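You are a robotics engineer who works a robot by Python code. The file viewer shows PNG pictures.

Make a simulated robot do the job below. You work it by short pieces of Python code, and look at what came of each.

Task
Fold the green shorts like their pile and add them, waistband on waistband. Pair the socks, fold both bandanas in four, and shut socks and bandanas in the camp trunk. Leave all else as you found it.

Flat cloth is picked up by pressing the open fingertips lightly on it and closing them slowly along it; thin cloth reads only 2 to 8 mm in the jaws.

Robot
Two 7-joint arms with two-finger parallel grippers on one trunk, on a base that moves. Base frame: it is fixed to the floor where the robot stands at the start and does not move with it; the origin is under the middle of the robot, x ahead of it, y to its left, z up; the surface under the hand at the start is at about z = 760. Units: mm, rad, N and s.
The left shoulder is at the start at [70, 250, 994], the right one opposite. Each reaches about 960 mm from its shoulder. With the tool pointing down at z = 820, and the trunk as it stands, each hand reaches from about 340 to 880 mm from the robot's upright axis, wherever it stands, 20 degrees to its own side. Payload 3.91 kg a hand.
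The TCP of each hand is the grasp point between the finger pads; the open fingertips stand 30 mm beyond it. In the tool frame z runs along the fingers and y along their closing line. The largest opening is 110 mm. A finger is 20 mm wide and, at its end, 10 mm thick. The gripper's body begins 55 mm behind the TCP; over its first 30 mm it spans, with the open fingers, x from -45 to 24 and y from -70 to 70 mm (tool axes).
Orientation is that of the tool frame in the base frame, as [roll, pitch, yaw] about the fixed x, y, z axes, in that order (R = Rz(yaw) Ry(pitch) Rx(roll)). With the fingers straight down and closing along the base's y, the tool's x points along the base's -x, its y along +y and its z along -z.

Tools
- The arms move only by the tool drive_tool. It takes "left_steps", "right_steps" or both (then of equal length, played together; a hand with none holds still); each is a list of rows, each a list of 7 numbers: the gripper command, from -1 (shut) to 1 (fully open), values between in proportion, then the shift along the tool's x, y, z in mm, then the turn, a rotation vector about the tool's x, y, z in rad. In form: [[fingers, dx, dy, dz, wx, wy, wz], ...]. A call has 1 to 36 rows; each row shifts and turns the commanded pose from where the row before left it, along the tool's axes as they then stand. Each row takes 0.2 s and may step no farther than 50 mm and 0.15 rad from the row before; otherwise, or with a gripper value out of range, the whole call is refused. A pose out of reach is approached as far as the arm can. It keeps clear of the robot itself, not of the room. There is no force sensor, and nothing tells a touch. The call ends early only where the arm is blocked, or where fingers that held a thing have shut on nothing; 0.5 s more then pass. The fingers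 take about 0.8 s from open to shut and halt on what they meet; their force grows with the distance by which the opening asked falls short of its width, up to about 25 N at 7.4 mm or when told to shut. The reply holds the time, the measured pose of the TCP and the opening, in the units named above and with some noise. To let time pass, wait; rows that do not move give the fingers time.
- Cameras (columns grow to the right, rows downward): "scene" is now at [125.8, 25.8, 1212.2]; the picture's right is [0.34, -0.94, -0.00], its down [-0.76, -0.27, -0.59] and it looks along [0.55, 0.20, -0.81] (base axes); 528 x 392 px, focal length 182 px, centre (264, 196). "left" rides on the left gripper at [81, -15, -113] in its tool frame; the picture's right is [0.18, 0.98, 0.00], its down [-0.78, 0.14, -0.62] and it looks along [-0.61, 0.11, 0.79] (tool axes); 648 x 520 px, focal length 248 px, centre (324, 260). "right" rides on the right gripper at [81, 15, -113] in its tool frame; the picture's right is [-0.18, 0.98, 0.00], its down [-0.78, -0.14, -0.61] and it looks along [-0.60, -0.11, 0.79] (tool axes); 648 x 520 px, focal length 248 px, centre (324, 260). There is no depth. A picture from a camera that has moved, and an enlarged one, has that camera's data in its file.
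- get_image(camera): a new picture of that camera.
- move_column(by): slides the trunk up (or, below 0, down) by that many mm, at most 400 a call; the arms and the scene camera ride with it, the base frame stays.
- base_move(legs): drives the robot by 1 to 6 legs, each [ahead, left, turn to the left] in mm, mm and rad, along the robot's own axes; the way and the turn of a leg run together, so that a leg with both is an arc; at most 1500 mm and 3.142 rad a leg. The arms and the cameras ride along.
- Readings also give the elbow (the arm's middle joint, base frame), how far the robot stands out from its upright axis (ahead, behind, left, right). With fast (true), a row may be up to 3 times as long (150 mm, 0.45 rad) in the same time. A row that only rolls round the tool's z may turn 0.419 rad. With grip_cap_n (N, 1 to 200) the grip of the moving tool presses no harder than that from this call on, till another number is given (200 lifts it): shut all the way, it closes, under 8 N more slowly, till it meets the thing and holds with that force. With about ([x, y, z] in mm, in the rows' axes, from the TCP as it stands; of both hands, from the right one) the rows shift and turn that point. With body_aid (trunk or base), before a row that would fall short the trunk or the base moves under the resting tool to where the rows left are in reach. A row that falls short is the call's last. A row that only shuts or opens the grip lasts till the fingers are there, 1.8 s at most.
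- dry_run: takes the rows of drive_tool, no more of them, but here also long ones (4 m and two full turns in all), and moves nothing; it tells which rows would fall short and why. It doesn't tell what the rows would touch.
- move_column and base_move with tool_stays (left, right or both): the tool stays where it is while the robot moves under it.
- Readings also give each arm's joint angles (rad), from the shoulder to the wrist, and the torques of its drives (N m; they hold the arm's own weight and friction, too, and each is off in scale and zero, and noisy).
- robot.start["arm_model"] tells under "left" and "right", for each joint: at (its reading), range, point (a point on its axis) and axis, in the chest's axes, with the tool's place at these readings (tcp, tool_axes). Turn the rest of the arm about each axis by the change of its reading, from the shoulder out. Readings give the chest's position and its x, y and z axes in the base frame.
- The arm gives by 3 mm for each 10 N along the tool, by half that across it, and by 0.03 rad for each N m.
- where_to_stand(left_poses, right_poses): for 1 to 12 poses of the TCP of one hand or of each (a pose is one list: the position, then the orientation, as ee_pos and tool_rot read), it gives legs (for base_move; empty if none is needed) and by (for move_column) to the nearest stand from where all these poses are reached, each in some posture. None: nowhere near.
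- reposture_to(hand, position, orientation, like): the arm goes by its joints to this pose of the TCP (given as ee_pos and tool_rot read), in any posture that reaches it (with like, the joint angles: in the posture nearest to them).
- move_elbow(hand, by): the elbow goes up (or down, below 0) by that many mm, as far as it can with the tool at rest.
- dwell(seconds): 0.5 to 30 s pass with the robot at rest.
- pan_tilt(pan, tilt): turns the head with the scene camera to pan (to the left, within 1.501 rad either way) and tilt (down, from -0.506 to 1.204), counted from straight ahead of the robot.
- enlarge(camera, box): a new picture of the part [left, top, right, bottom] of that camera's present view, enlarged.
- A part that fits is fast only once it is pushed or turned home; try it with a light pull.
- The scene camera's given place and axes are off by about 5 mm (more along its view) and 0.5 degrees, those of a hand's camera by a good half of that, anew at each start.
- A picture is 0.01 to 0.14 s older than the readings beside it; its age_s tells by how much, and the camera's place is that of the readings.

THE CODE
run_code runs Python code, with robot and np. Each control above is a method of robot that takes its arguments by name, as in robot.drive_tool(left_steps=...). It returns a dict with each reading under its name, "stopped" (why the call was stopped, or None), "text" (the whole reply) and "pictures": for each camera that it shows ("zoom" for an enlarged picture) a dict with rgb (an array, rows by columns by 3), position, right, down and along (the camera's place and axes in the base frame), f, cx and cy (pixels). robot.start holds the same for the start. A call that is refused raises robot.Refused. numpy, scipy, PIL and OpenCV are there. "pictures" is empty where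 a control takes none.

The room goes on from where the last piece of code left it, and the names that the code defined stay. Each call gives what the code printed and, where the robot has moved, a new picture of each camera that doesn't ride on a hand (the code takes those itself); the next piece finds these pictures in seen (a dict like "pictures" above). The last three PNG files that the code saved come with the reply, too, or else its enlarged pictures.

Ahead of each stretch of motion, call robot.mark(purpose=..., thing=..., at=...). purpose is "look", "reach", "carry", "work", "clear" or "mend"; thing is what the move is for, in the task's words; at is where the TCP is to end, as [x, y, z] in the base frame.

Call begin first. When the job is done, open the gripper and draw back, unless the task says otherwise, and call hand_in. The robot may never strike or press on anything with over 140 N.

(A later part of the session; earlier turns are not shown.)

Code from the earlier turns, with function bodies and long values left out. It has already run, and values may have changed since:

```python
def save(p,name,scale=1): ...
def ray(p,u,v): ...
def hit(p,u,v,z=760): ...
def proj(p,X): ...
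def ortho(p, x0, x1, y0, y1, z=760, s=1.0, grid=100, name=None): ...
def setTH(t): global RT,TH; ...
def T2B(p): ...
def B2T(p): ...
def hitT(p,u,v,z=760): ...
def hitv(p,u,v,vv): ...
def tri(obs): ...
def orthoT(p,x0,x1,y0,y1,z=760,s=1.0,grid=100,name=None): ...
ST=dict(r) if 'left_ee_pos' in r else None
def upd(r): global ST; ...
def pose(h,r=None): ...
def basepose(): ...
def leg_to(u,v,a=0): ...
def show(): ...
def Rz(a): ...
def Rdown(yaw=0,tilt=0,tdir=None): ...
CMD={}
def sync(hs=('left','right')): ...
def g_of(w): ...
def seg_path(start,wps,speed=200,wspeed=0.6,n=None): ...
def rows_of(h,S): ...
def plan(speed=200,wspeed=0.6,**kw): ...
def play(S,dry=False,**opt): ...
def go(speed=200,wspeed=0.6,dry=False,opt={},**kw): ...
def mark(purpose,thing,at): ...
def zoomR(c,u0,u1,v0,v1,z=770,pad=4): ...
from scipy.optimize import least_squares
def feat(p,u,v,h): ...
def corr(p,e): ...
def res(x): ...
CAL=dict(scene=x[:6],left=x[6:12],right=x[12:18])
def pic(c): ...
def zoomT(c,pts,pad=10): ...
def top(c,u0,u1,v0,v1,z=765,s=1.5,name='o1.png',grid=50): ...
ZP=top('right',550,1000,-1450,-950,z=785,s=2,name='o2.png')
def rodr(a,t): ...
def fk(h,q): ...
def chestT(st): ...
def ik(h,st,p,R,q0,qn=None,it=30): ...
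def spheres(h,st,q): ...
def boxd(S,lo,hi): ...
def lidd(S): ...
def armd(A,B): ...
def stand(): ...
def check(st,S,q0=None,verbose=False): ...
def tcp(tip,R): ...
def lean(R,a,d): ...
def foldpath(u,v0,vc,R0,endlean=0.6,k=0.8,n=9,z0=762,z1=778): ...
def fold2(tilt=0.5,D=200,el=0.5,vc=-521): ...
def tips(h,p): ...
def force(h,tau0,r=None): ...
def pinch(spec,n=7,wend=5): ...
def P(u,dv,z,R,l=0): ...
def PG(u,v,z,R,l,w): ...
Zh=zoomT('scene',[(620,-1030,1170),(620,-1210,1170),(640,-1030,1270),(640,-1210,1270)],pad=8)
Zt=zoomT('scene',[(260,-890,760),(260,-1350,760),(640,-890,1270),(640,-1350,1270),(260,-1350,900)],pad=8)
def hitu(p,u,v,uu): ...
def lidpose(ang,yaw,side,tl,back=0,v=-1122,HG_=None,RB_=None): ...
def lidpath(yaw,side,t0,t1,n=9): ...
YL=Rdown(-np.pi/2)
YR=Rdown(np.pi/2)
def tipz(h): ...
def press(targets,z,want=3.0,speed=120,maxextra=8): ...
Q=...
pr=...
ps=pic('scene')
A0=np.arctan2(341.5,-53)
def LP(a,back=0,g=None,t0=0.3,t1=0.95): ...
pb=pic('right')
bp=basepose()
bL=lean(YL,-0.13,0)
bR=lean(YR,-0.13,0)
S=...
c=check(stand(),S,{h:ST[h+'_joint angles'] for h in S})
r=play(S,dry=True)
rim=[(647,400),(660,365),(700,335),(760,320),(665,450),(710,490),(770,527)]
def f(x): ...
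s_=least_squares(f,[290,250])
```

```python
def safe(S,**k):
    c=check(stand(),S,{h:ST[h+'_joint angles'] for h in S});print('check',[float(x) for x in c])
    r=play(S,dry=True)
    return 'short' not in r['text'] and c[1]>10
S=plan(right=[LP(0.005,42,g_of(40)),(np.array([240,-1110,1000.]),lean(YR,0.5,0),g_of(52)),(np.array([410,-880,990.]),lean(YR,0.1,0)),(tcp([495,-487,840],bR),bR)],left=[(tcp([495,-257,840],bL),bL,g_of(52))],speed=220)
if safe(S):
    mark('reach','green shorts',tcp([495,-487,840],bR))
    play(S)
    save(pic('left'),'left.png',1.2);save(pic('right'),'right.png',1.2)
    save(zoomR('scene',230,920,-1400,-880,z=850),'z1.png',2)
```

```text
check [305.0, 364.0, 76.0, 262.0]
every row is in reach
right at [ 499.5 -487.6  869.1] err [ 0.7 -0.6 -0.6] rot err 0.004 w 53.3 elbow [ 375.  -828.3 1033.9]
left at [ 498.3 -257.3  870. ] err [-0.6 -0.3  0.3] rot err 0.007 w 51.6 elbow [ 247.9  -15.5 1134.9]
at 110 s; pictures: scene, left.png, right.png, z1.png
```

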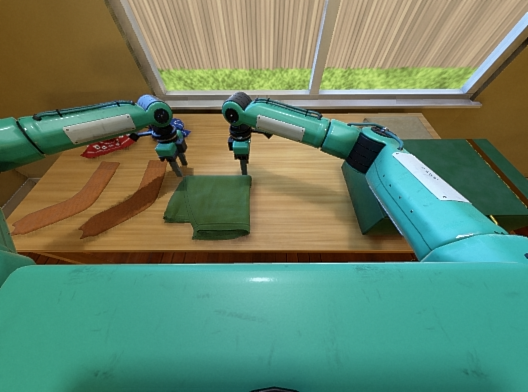

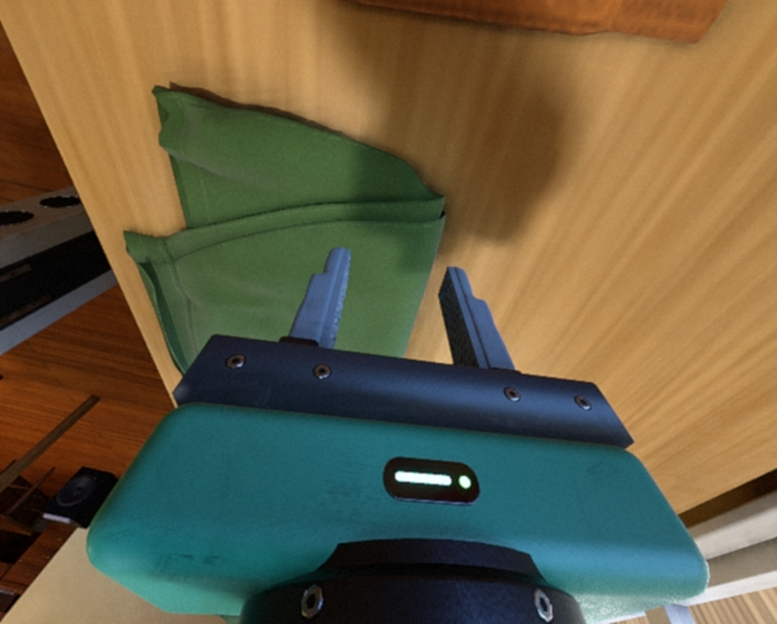

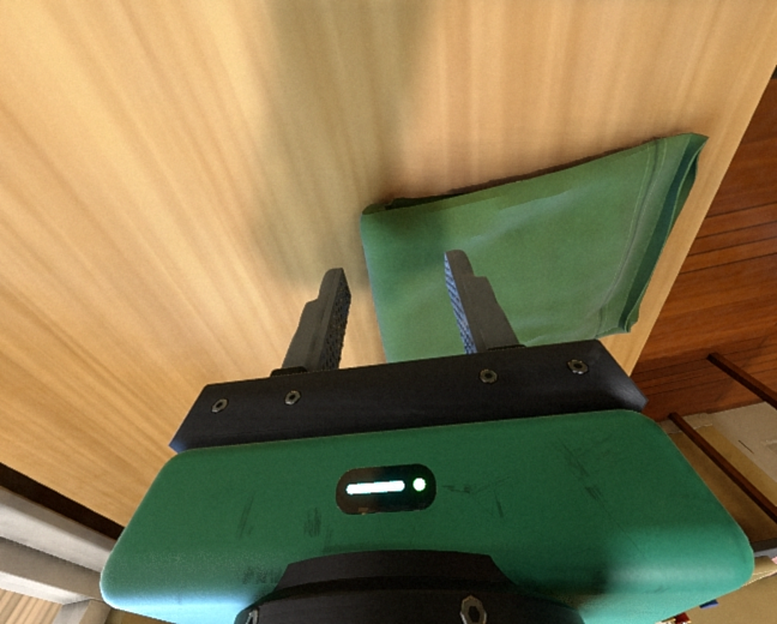

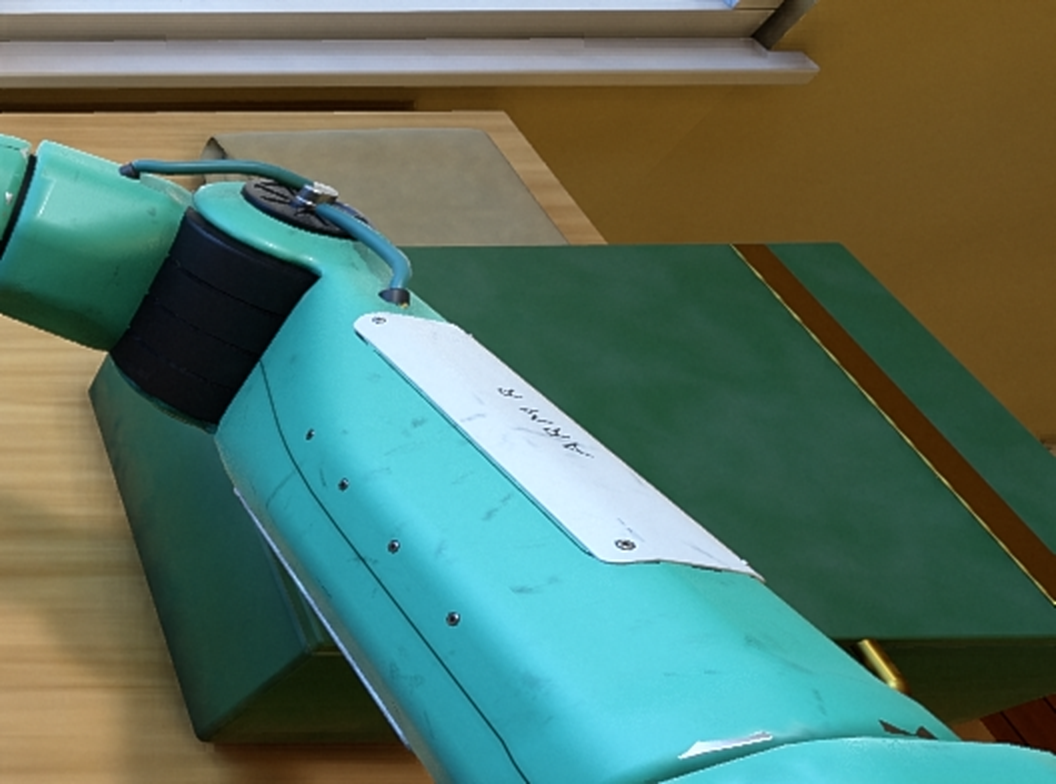

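```python
pl=pic('left');pr=pic('right');ps=zoomR('scene',220,540,-540,-180)
print('L',hitT(pl,444/1.2,215/1.2,772),hitT(pl,444/1.2,198/1.2,770),hitT(pl,408/1.2,350/1.2,773))
print('R',hitT(pr,361/1.2,213/1.2,775),hitT(pr,385/1.2,355/1.2,773),'side',hitT(pr,450/1.2,198/1.2,778))
```

```text
L [ 520.7 -241.9  772. ] [ 517.6 -231.3  770. ] [ 523.6 -374.2  773. ]
R [ 510.7 -505.3  775. ] [ 519.2 -364.9  773. ] side [ 448.8 -503.4  778. ]
at 110 s; pictures: 181_zoom.png
```

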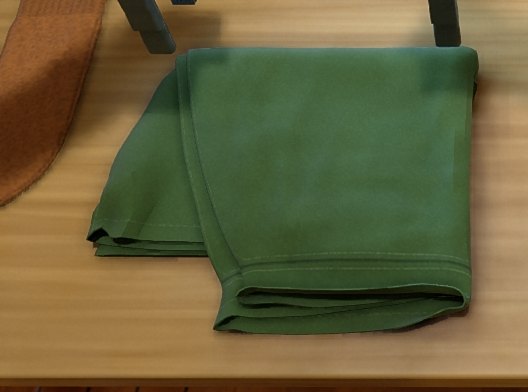

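```python
mark('reach','green shorts',tcp([502,-263,765],bL))
press({'left':(502,-263,bL),'right':(496,-483,bR)},{'left':765,'right':764},speed=70)
print(tipz('left'),tipz('right'))
save(pic('left'),'left.png',1.2);save(pic('right'),'right.png',1.2)
```

```text
left at [ 505.8 -263.5  797.1] err [-0.1 -0.5  2.4] rot err 0.008 w 51.4 elbow [ 262.9  -31.7 1108. ]
right at [ 500.2 -483.7  794.2] err [ 0.3 -0.7  0.5] rot err 0.004 w 53.0 elbow [ 364.2 -820.1 1001. ]
[ 502.  -263.6  767.3] [ 496.3 -483.8  764.5]
at 112 s; pictures: scene, left.png, right.png
```

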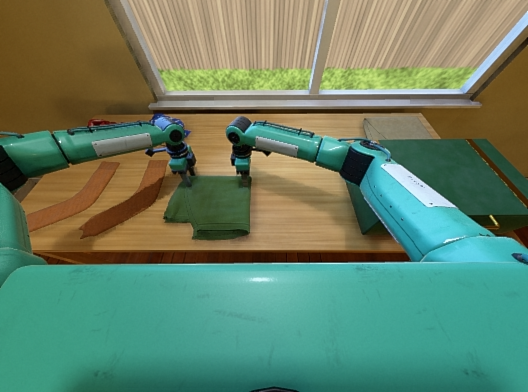

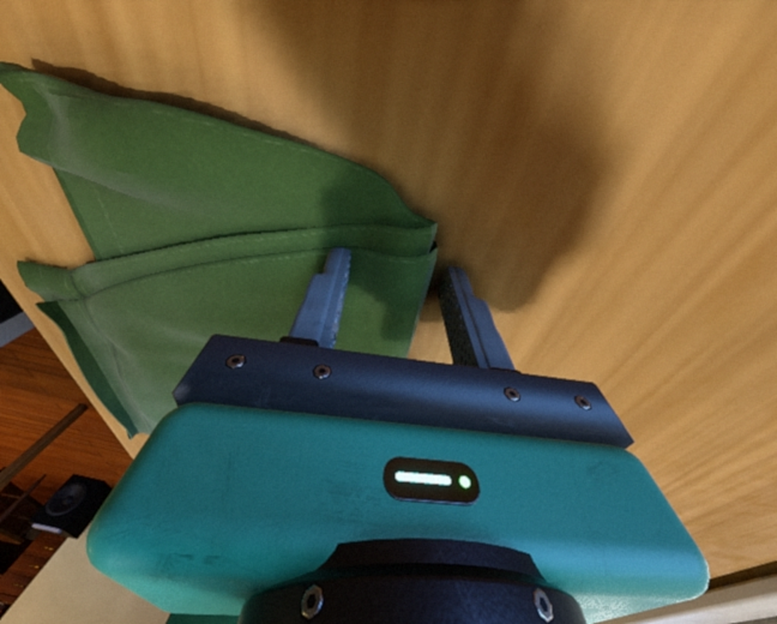

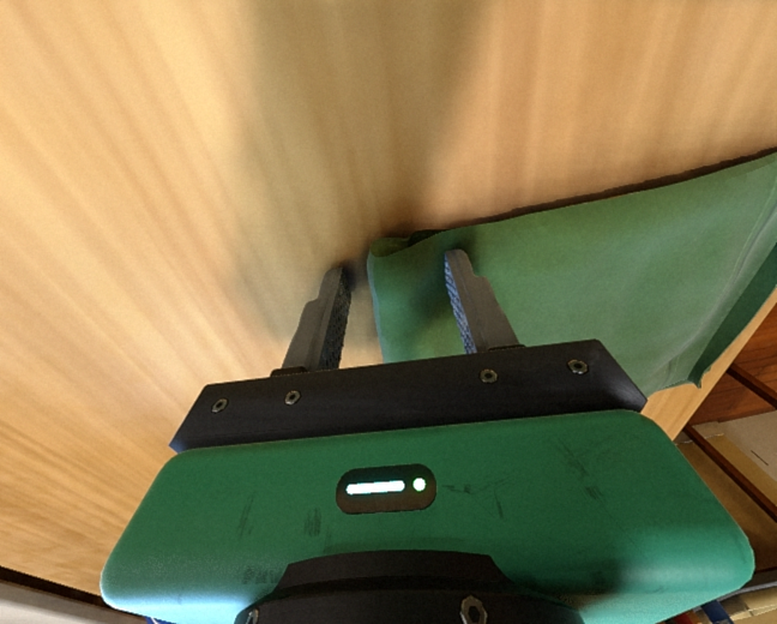

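```python
mark('carry','green shorts',[450,-263,1030])
pinch({'left':((-1,0,0),0),'right':((-1,0,0),-2)},n=7,wend=12)
if min(ST['left_gripper_width'],ST['right_gripper_width'])>4:
    go(left=[Q(455,-263,840,YL),Q(400,-263,950,YL),Q(390,-263,1030,YL)],right=[Q(451,-483,840,YR),Q(398,-483,950,YR),Q(390,-483,1030,YR)],speed=130)
save(pic('left'),'left.png',1.2);save(pic('right'),'right.png',1.2);save(zoomT('scene',[(390,-150,1100),(390,-600,1100),(200,-150,760),(200,-600,760)]),'z1.png',2)
```

```text
left at [ 487.2 -264.5  798.3] err [ 1.3 -1.5  3.6] rot err 0.009 w 14.9 elbow [ 252.7  -21.7 1108.1]
right at [ 481.1 -482.7  796.8] err [1.2 0.3 5.1] rot err 0.005 w 12.5 elbow [ 362.9 -827.1  997.1]
left at [ 389.2 -262.9 1059.9] err [-0.8  0.1 -0.1] rot err 0.006 w 14.4 elbow [ 168.3   31.8 1198. ]
right at [ 389.7 -482.6 1059.9] err [-0.3  0.4 -0.1] rot err 0.006 w 11.8 elbow [ 384.2 -851.2 1197. ]
at 118 s; pictures: scene, left.png, right.png, z1.png
```

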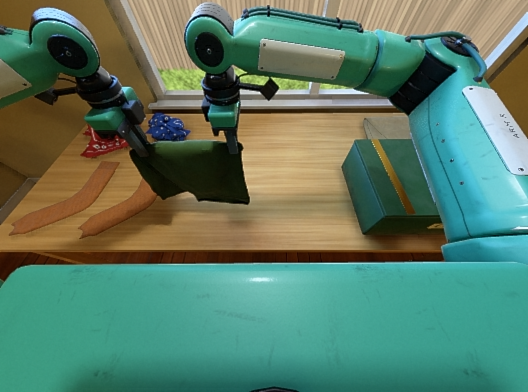

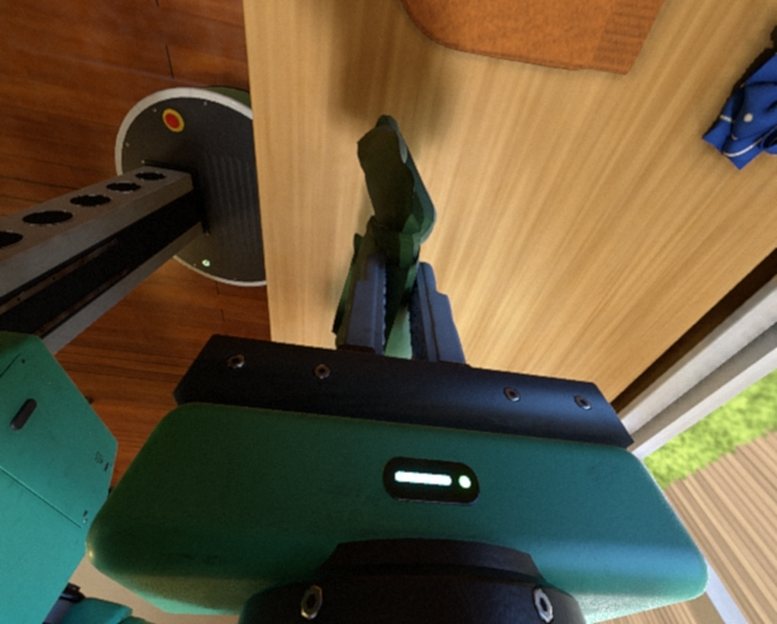

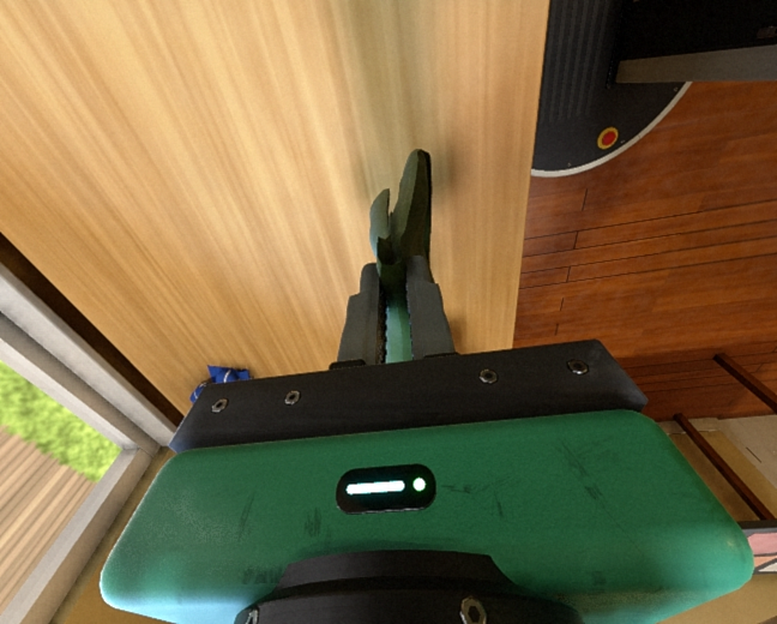

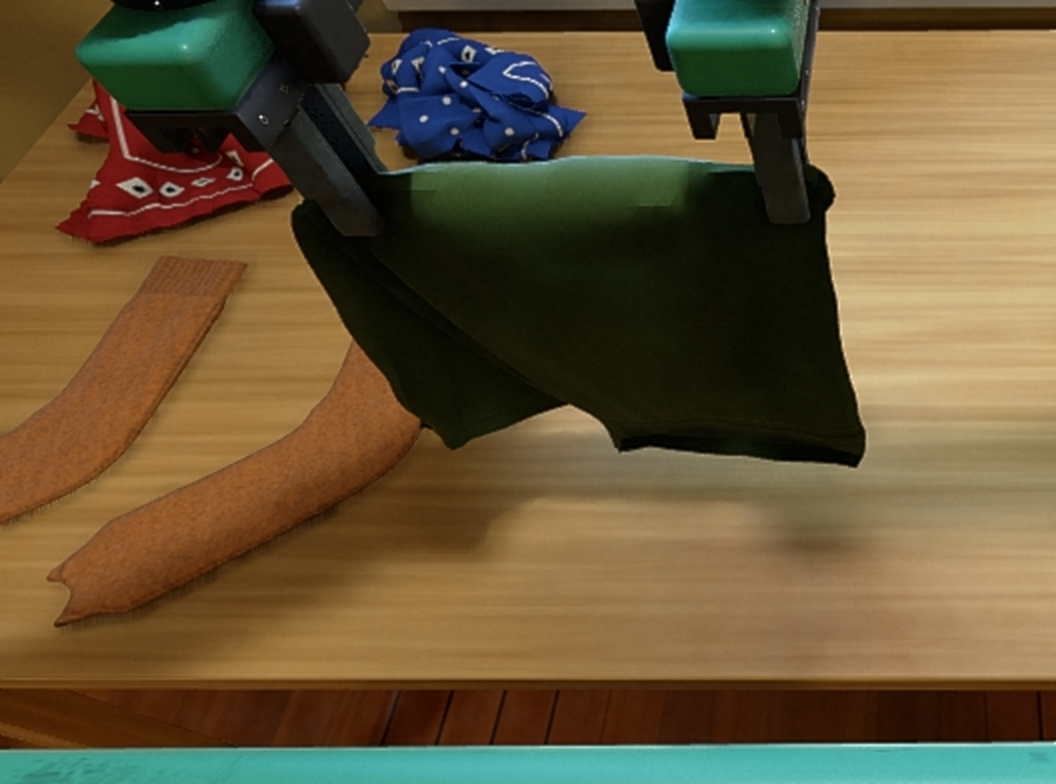

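```python
pl=pic('left');pr=pic('right');Zc=zoomT('scene',[(390,-150,1100),(390,-600,1100),(200,-150,760),(200,-600,760)])
print('bottom right',tri([(Zc,858/2,465/2),(pr,420/1.2,150/1.2)]))
print('hem left',tri([(Zc,456/2,448/2),(pl,385/1.2,117/1.2)]))
print('waist left',hitu(Zc,621/2,450/2,380),'fold right',hitu(Zc,833/2,185/2,390),'fold left',hitu(Zc,295/2,212/2,390))
print('column foot',hitT(pr,615/1.2,80/1.2,256)-[*basepose()[:2],0],hitT(pl,192/1.2,177/1.2,256)-[*basepose()[:2],0],hitT(pl,205/1.2,232/1.2,256)-[*basepose()[:2],0])
print('chest corner',hitv(pl,38/1.2,335/1.2,basepose()[1]+170)-[*basepose()[:2],0],hitv(pl,38/1.2,335/1.2,basepose()[1]+130)-[*basepose()[:2],0])
def laypath(vl=-1104,vr=-1324):
    pts=[(630,1160,0),(630,1020,0),(690,950,0),(780,860,0.05),(846,800,0.1),(890,803,0.25)]
    return {'left':[Q(u,vl,z,YL,l) for u,z,l in pts],'right':[Q(u,vr,z,YR,l) for u,z,l in pts]}
for st in((70,-1050,0,1141),(70,-1060,-0.1,1141),(90,-1050,-0.1,1141),(90,-1050,-0.1,1200),(60,-1070,-0.08,1141)):
    print(st,check(st,laypath(),{h:ST[h+'_joint angles'] for h in('left','right')}),np.hypot(st[0]-240,st[1]+1365))
```

```text
bottom right (array([ 358.3, -505.1,  805.9]), [array([-0.7, -0.1]), array([-0. , -0.8])])
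hem left (array([ 372.6, -209.7,  809.9]), [array([ 0.8, -0.7]), array([-0.8, -1.1])])
waist left [ 380.  -323.6  791.9] fold right [ 390.  -510.4 1042.7] fold left [ 390.  -218.2 1025.8]
column foot [-75.7  91.  256. ] [-66.5  72.8 256. ] [-62.2 -94.9 256. ]
chest corner [196.2 170.  986.3] [148.1 130.  952.3]
(70, -1050, 0, 1141) (np.float64(0.5), 116, -52, 249) 357.94552658190884
(70, -1060, -0.1, 1141) (np.float64(0.5), 116, -52, 278) 349.17760523836574
(90, -1050, -0.1, 1141) (np.float64(0.5), 116, -52, 275) 348.89110048839024
(90, -1050, -0.1, 1200) (np.float64(0.5), 116, -52, 273) 348.89110048839024
(60, -1070, -0.08, 1141) (np.float64(0.4), 116, -52, 273) 345.5792239125495
at 121 s; pictures: 196_zoom.png
```

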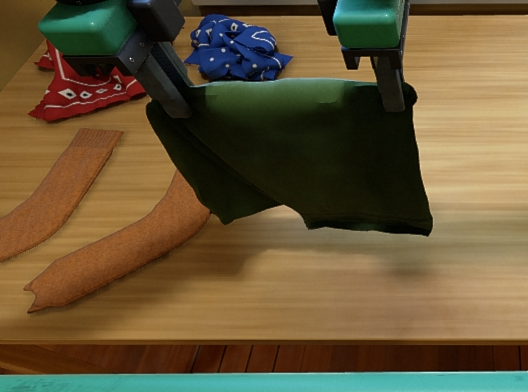

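```python
st=(60,-1060,-0.08)
def before(st,p,R):
    """pose that ends at (p,R) once the base has gone from here to st"""
    u0,v0,a0=basepose();M=Rz(a0-st[2])
    return np.array([u0,v0,0])+M@(np.array(p,float)-[st[0],st[1],0]),M@R
mark('carry','green shorts',[640,-1103,1195])
pL,RL_=before(st,[640,-1103,1195],YL);pR,RR_=before(st,[640,-1323,1195],YR)
S=plan(left=[([410,-330,1150],YL),(pL,RL_)],right=[([410,-550,1150],YR),(pR,RR_)],speed=200)
if safe(S):
    play(S)
    upd(robot.base_move(legs=[leg_to(*st)]));sync();show()
    save(pic('left'),'left.png',1.2);save(pic('right'),'right.png',1.2)
    top('scene',550,1000,-1450,-950,z=785,s=2)
```

```text
check [0.5, 116.0, 119.0, 249.0]
every row is in reach
left at [ 496.9 -565.2 1194.5] err [-1.4 -0.3 -0.5] rot err 0.006 w 14.4 elbow [ 340.9 -234.3 1310.8]
right at [ 515.9 -785.1 1194.2] err [-0.2 -0.9 -0.8] rot err 0.004 w 11.8 elbow [  277.5 -1055.6  1290. ]
left [  638.  -1110.8  1194. ] z [-0.0, 0.0, -1.0] y [1.0, -0.01, -0.0] w 14.4 elbow [ 508.7 -767.1 1311. ] q [2.016, 0.264, -1.557, 1.419, 1.977, -1.756, -0.302]
right [  639.5 -1331.6  1194.2] z [0.0, 0.0, -1.0] y [-1.0, -0.0, -0.0] w 11.8 elbow [  379.9 -1580.7  1290. ] q [2.049, 0.679, -1.628, 1.557, 1.939, -1.815, -0.742]
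base [64.002, -1064.897, -0.076] chest z 1142.0 t 127.7 stopped None
at 128 s; pictures: scene, left.png, right.png, o1.png
```

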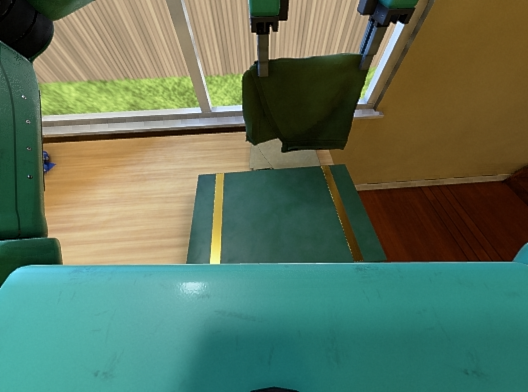

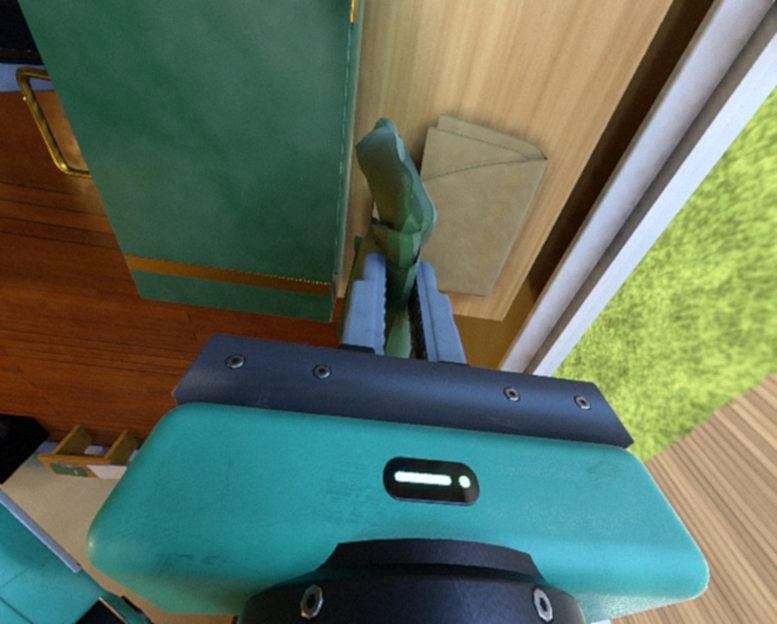

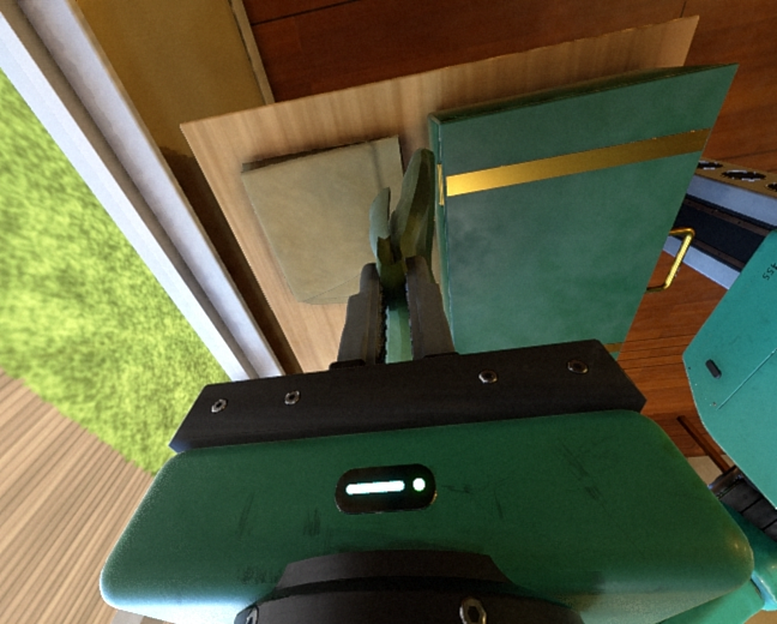

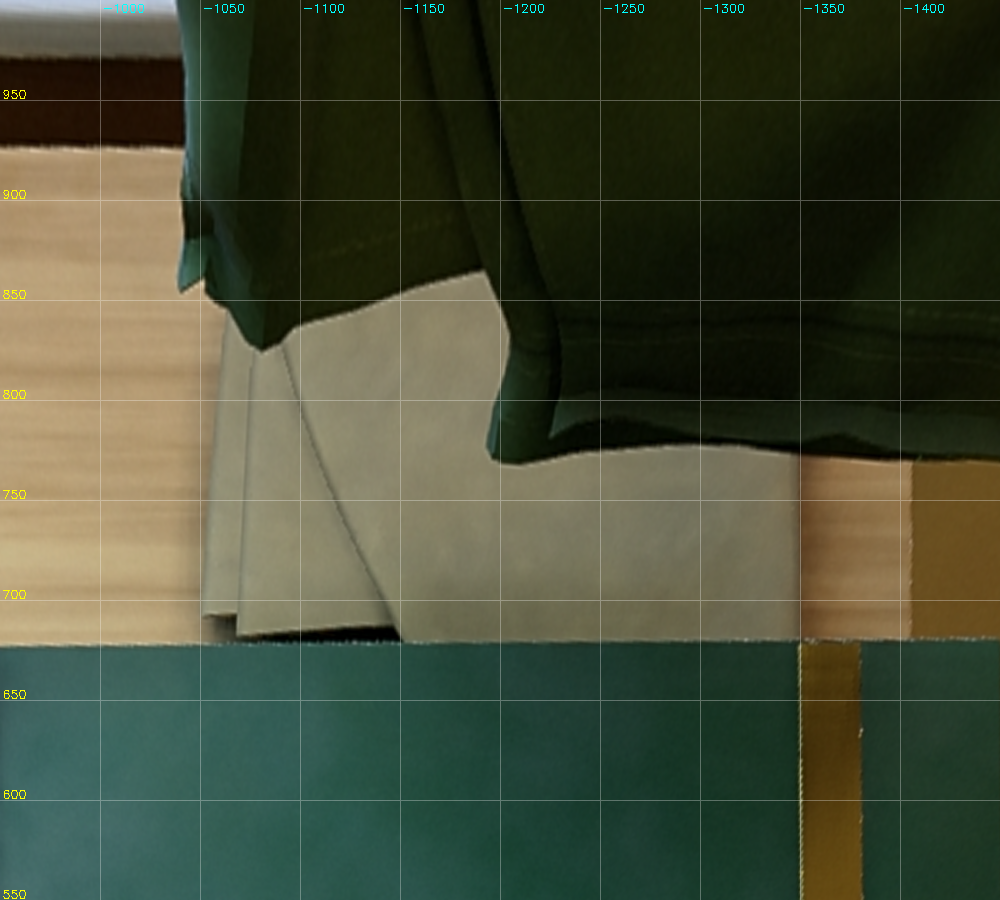

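```python
pr=pic('right');pl=pic('left')
print(tri([(pr,399/1.2,136/1.2),(ZP,*proj(ZP,T2B([626,-1353,785])))]))
print(tri([(pr,243/1.2,171/1.2),(ZP,*proj(ZP,T2B([885,-1348,785])))]))
print(tri([(pl,429/1.2,127/1.2),(ZP,*proj(ZP,T2B([688,-1069,785])))]))
mark('carry','green shorts',[730,-1102,975])
vl,vr=-1102,-1322
def lay(pts,g=-1): return dict(left=[Q(u,vl,z,YL,l,g) for u,z,l in pts],right=[Q(u,vr,z,YR,l,g) for u,z,l in pts])
go(speed=120,**lay([(638,1040,0)]))
save(pic('left'),'left.png',1.2);save(pic('right'),'right.png',1.2)
```

```text
(array([  628. , -1350.1,   789.2]), [array([ 1. , -0.1]), array([1.2, 2.2])])
(array([  883.3, -1343.8,   791.4]), [array([ 0.4, -0.1]), array([0.1, 0.6])])
(array([  688.3, -1068.5,   787.9]), [array([-0.2, -0.2]), array([-0.1,  0.5])])
left at [  638.3 -1100.9  1070.3] err [0.3 1.1 0.3] rot err 0.004 w 14.4 elbow [ 528.2 -744.5 1251. ]
right at [  638.  -1321.2  1070.3] err [0.  0.8 0.3] rot err 0.005 w 11.8 elbow [  387.5 -1596.6  1237.1]
at 131 s; pictures: scene, left.png, right.png
```

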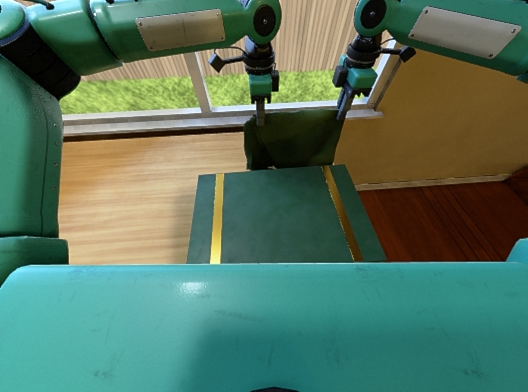

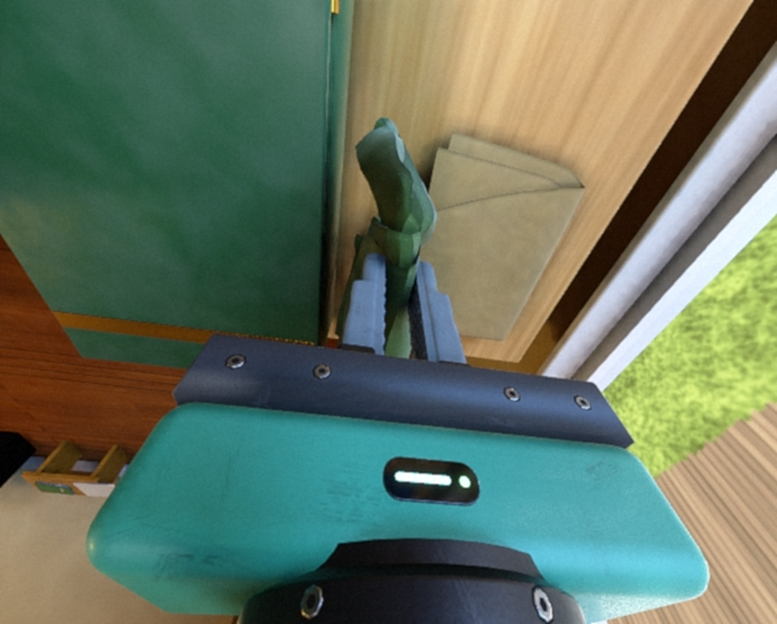

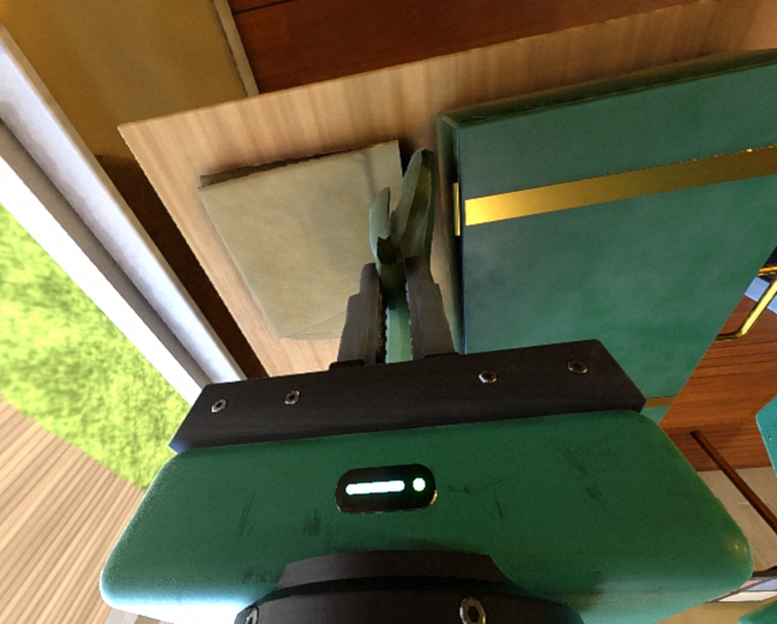

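```python
go(speed=100,**lay([(660,1020,0),(695,995,0),(745,945,0)]))
save(pic('left'),'left.png',1.2);save(pic('right'),'right.png',1.2)
```

```text
left at [  746.  -1101.    975.1] err [1.  1.  0.1] rot err 0.004 w 14.4 elbow [ 545.7 -785.4 1194. ]
right at [  744.7 -1320.7   975.1] err [-0.3  1.3  0.1] rot err 0.004 w 11.8 elbow [  443.  -1541.7  1189.1]
at 134 s; pictures: scene, left.png, right.png
```

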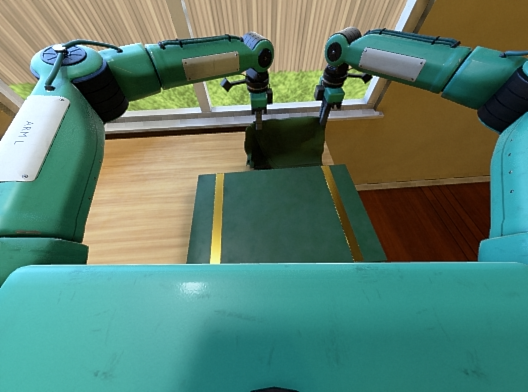

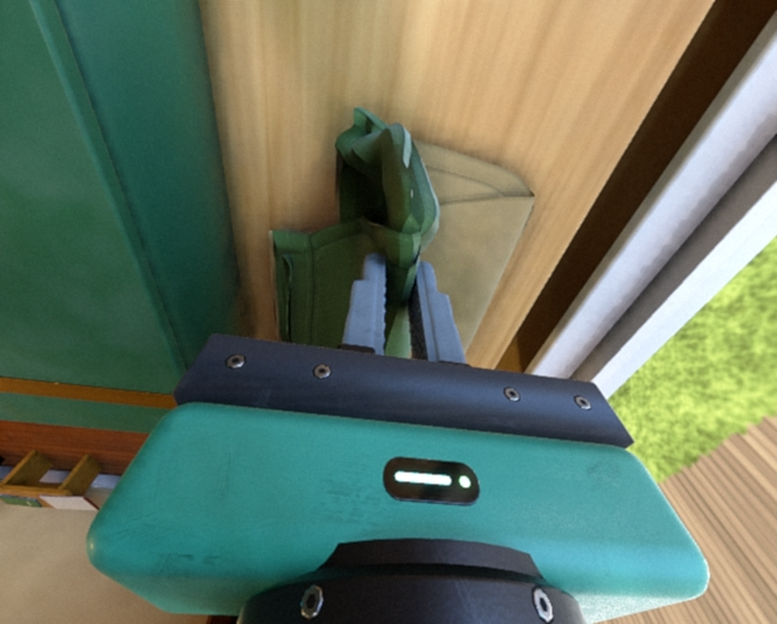

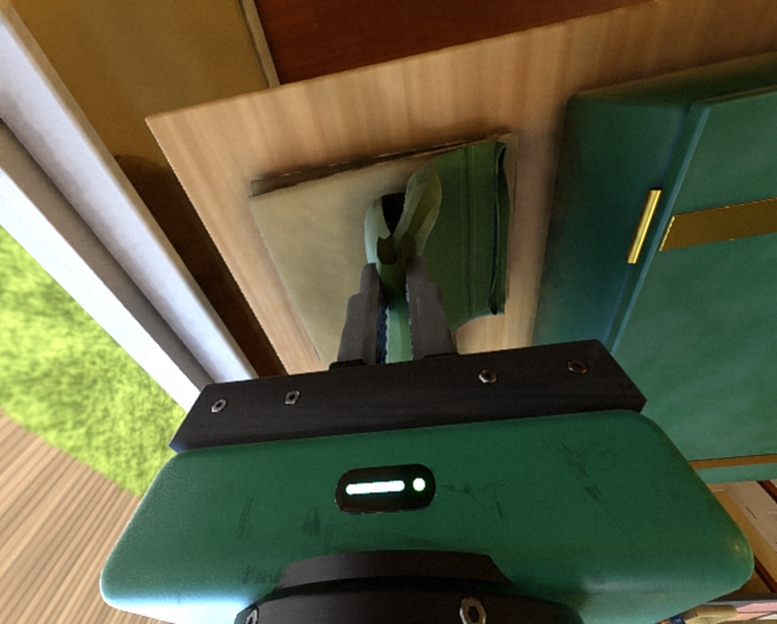

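```python
mark('carry','green shorts',[858,-1102,838])
S=plan(speed=100,**lay([(802,880,0),(842,830,0),(860,808,0)]))
if safe(S):
    play(S)
    save(pic('left'),'left.png',1.2);save(pic('right'),'right.png',1.2)
```

```text
check [0.5, 116.0, -52.0, 261.0]
every row is in reach
left at [  863.6 -1101.8   838.5] err [3.6 0.2 0.5] rot err 0.003 w 14.4 elbow [ 530.3 -936.9 1090.9]
right at [  859.7 -1321.4   838.8] err [-0.3  0.6  0.8] rot err 0.004 w 11.8 elbow [  500.1 -1406.2  1100.9]
at 137 s; pictures: scene, left.png, right.png
```

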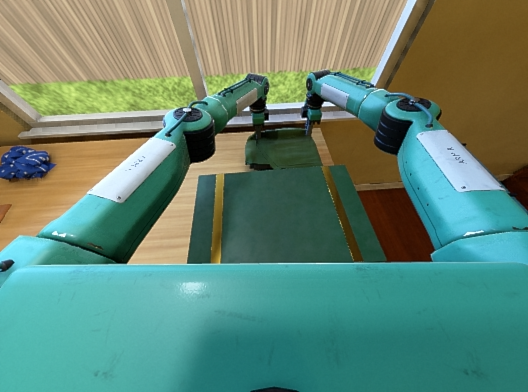

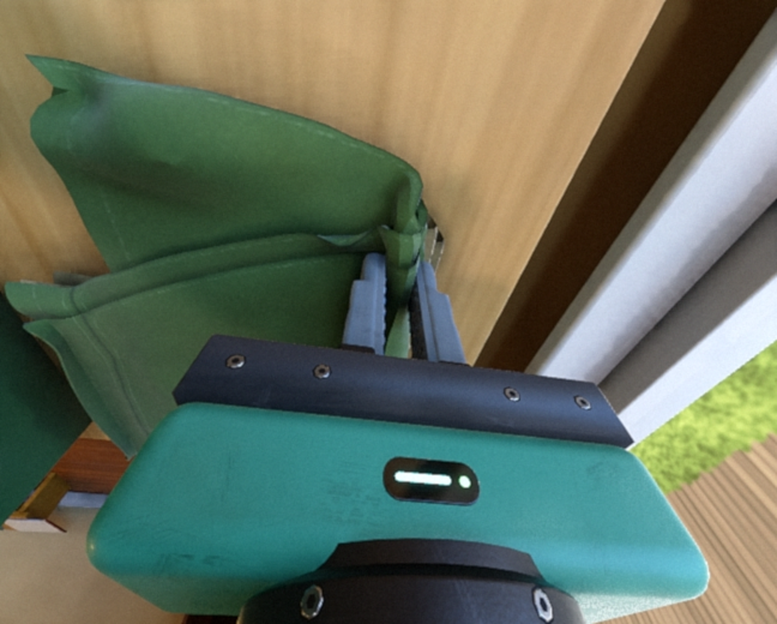

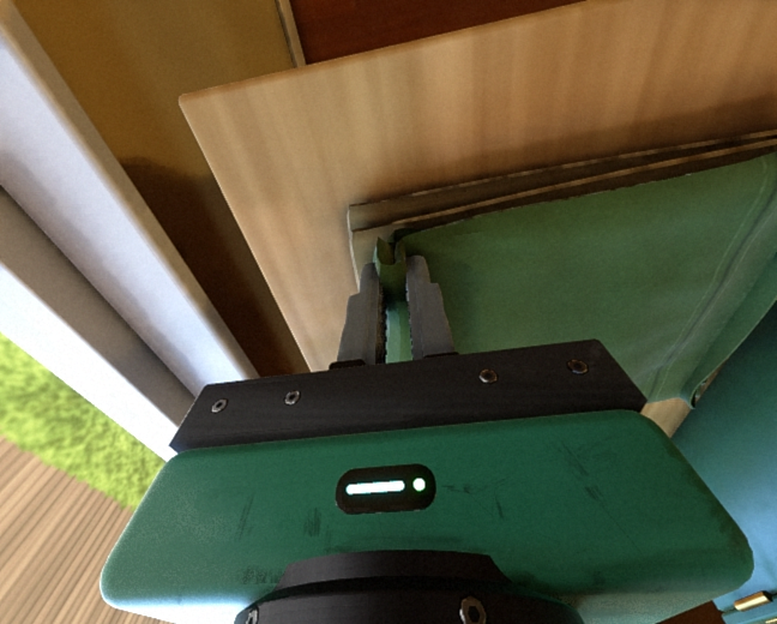

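```python
mark('clear','green shorts',[740,-1102,1000])
S=plan(speed=45,left=[Q(868,vl,813,YL,0.1,g_of(36)),Q(898,vl,818,YL,0.27,g_of(40))],right=[Q(868,vr,813,YR,0.1,g_of(36)),Q(898,vr,818,YR,0.27,g_of(40))])
if safe(S):
    play(S)
    go(speed=180,left=[Q(885,vl,870,YL,0.25),Q(740,-1020,1010,YL,0.1)],right=[Q(885,vr,870,YR,0.25),Q(740,-1340,1010,YR,0.1)])
    top('scene',550,1000,-1450,-950,z=800,s=2)
    save(pic('left'),'left.png',1.2);save(pic('right'),'right.png',1.2)
```

```text
check [0.2, 116.0, -44.0, 267.0]
every row is in reach
left at [  891.2 -1101.1   848. ] err [1.2 0.9 1.1] rot err 0.005 w 39.4 elbow [ 545.6 -881.  1110.8]
right at [  889.1 -1320.8   847.7] err [-0.9  1.2  0.8] rot err 0.007 w 39.6 elbow [  491.8 -1441.6  1111.9]
left at [  736.2 -1019.4  1039.8] err [-0.8  0.6 -0.1] rot err 0.002 w 0.0 elbow [ 518.7 -701.5 1239.1]
right at [  735.6 -1339.   1040.6] err [-1.4  1.   0.7] rot err 0.004 w 0.0 elbow [  418.8 -1565.5  1224.1]
at 141 s; pictures: scene, o1.png, left.png, right.png
```

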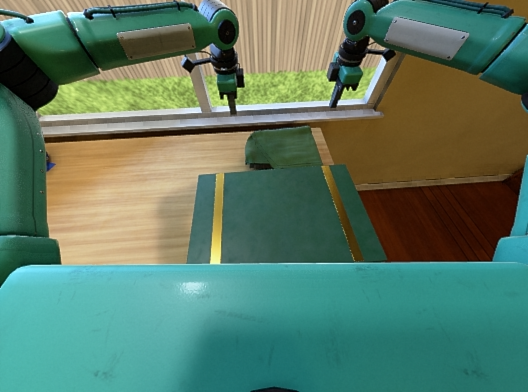

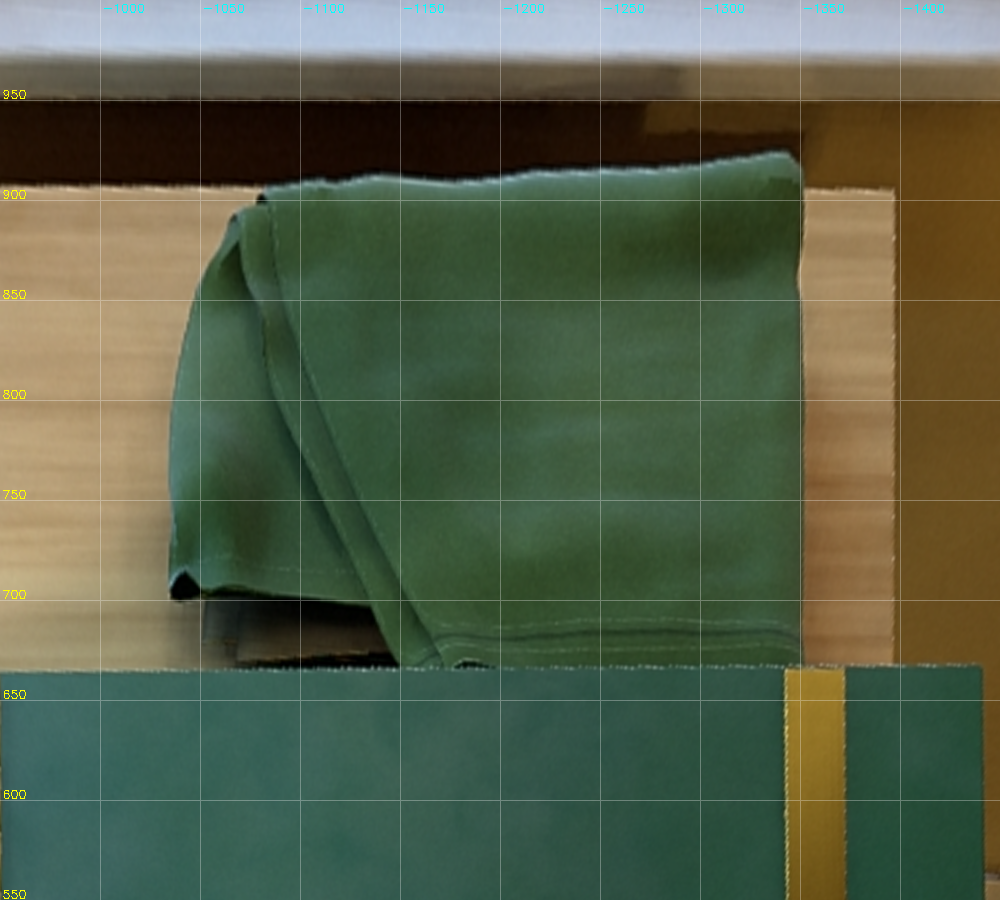

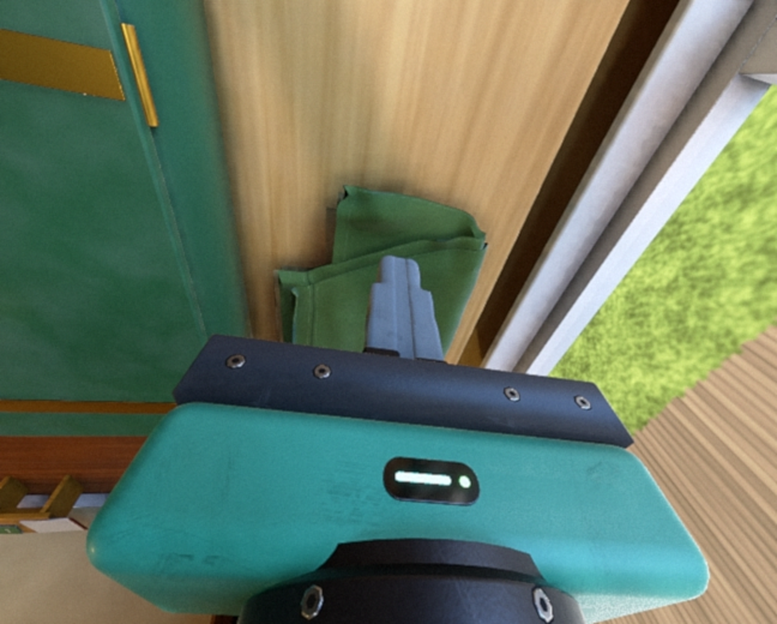

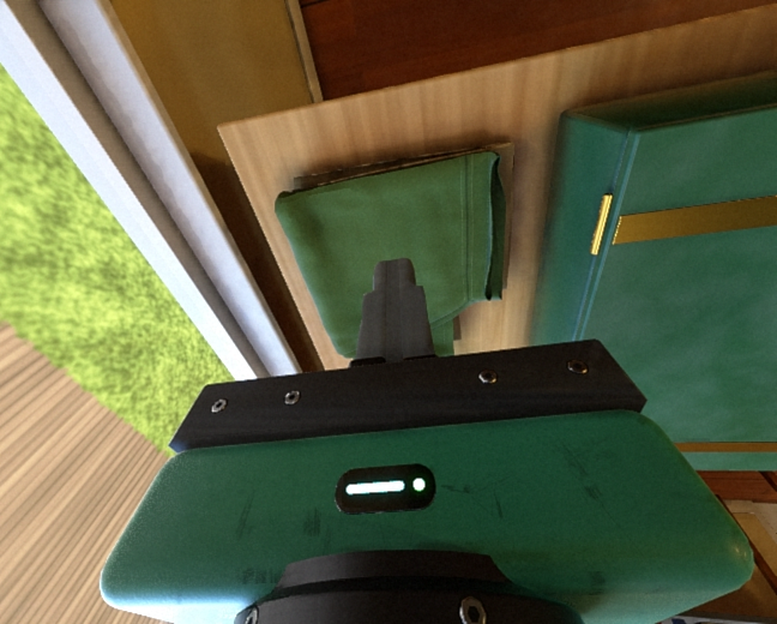

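```python
def Q(u,v,z,R,l=0,g=None):
    X=lean(R,l,0);return (tcp([u,v,z],X),X,g)
st=(-80,-570,0)
mark('reach','camp trunk lid',LP(0.005,42)[0])
pR,RR_=before(st,[235,-1120,1000],lean(YR,0.55,0));pL,RL_=before(st,[430,-250,1000],Rdown(-0.6))
S=plan(left=[(pL,RL_,g_of(45))],right=[(pR,RR_,g_of(38))],speed=230)
if safe(S):
    play(S)
    upd(robot.base_move(legs=[leg_to(*st)]));sync();show()
    S=plan(right=[LP(0.005,45,g_of(38))],speed=150)
    if safe(S):
        play(S)
        pr=pic('right');save(pr,'right.png',1.5)
        print([ (proj(pr,T2B([233.5,v,895.7]))*1.5).round() for v in(-1085,-1131,-1180)])
```

```text
check [0.5, 240.0, -36.0, 294.0]
every row is in reach
left at [ 597.  -784.   999.3] err [ 0.2  0.4 -0.7] rot err 0.005 w 46.1 elbow [ 365.4 -491.8 1204. ]
right at [  335.6 -1634.9  1001. ] err [-0.6  2.2  1. ] rot err 0.005 w 38.9 elbow [ -118.6 -1638.7  1052.9]
left [ 433.9 -259.8  999.1] z [-0.0, -0.0, -1.0] y [0.57, 0.82, -0.0] w 46.1 elbow [ 185.2   17.  1204. ] q [1.911, 1.103, -1.857, 2.004, 1.717, -1.522, 0.283]
right [  224.7 -1125.6  1001.4] z [0.52, -0.0, -0.85] y [-0.85, 0.01, -0.52] w 38.9 elbow [ -227.9 -1157.   1052. ] q [1.979, 2.213, -1.705, 2.367, 1.454, -1.337, -1.412]
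base [-84.852, -579.808, -0.012] chest z 1143.3 t 148.6 stopped None
check [0.3, 1000000000.0, 326.0, 300.0]
every row is in reach
right at [  186.8 -1131.6   929.2] err [ 0.4 -0.6 -0.4] rot err 0.006 w 38.9 elbow [ -332.8 -1058.7  1054.8]
[array([513., 390.]), array([502., 318.]), array([485., 214.])]
at 150 s; pictures: scene, right.png
```

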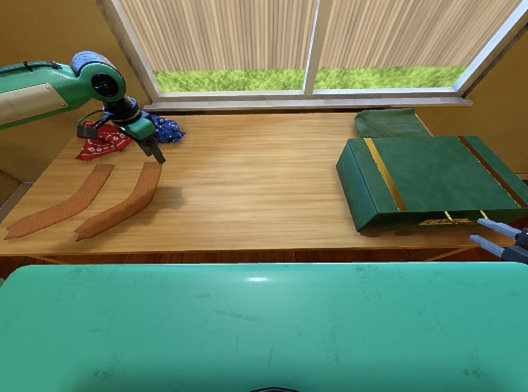

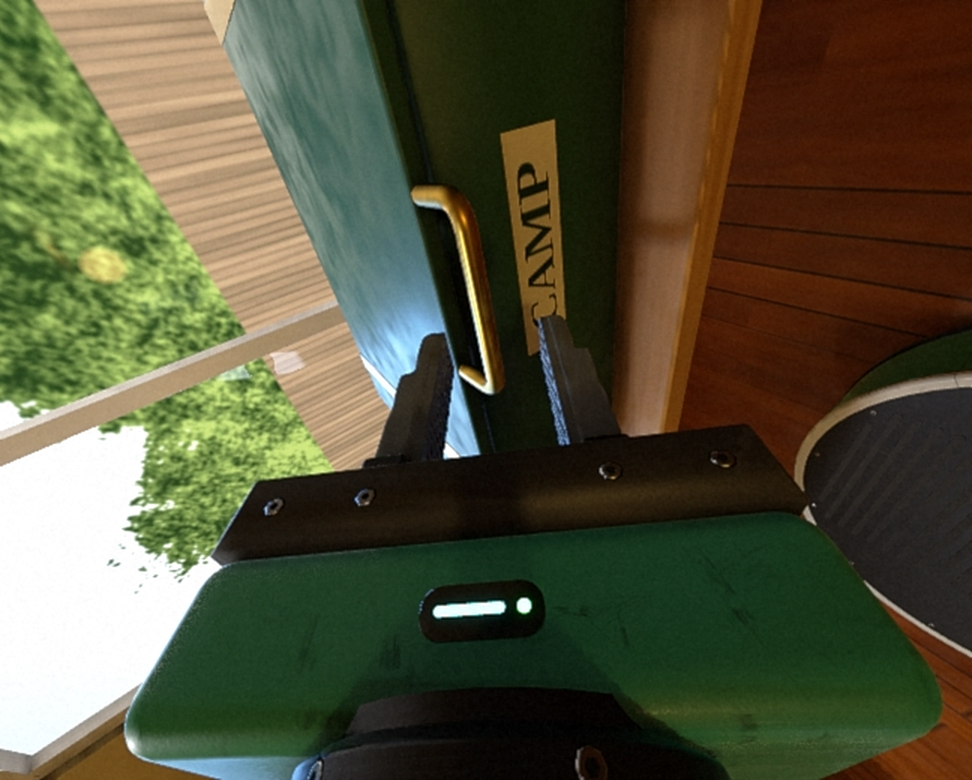

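```python
Zs=zoomT('scene',[(230,-1060,880),(230,-1200,880),(280,-1060,920),(280,-1200,920)],pad=6);save(Zs,'z1.png',1.5)
Zf=zoomT('scene',[(260,-880,860),(260,-980,860),(380,-880,920),(280,-980,920)],pad=6);save(Zf,'z2.png',1.5)
Zr=corr(robot.enlarge(camera='right',box=[200,0,400,160])['pictures']['zoom'],CAL['right']);save(Zr,'z3.png',1.5)
print(hitv(pr,462/1.5,207/1.5,-1180),hitv(pr,494/1.5,385/1.5,-1085))
```

```text
[  258.5 -1180.    891.8] [  245.5 -1085.    900.8]
at 150 s; pictures: z1.png, z2.png, z3.png
```

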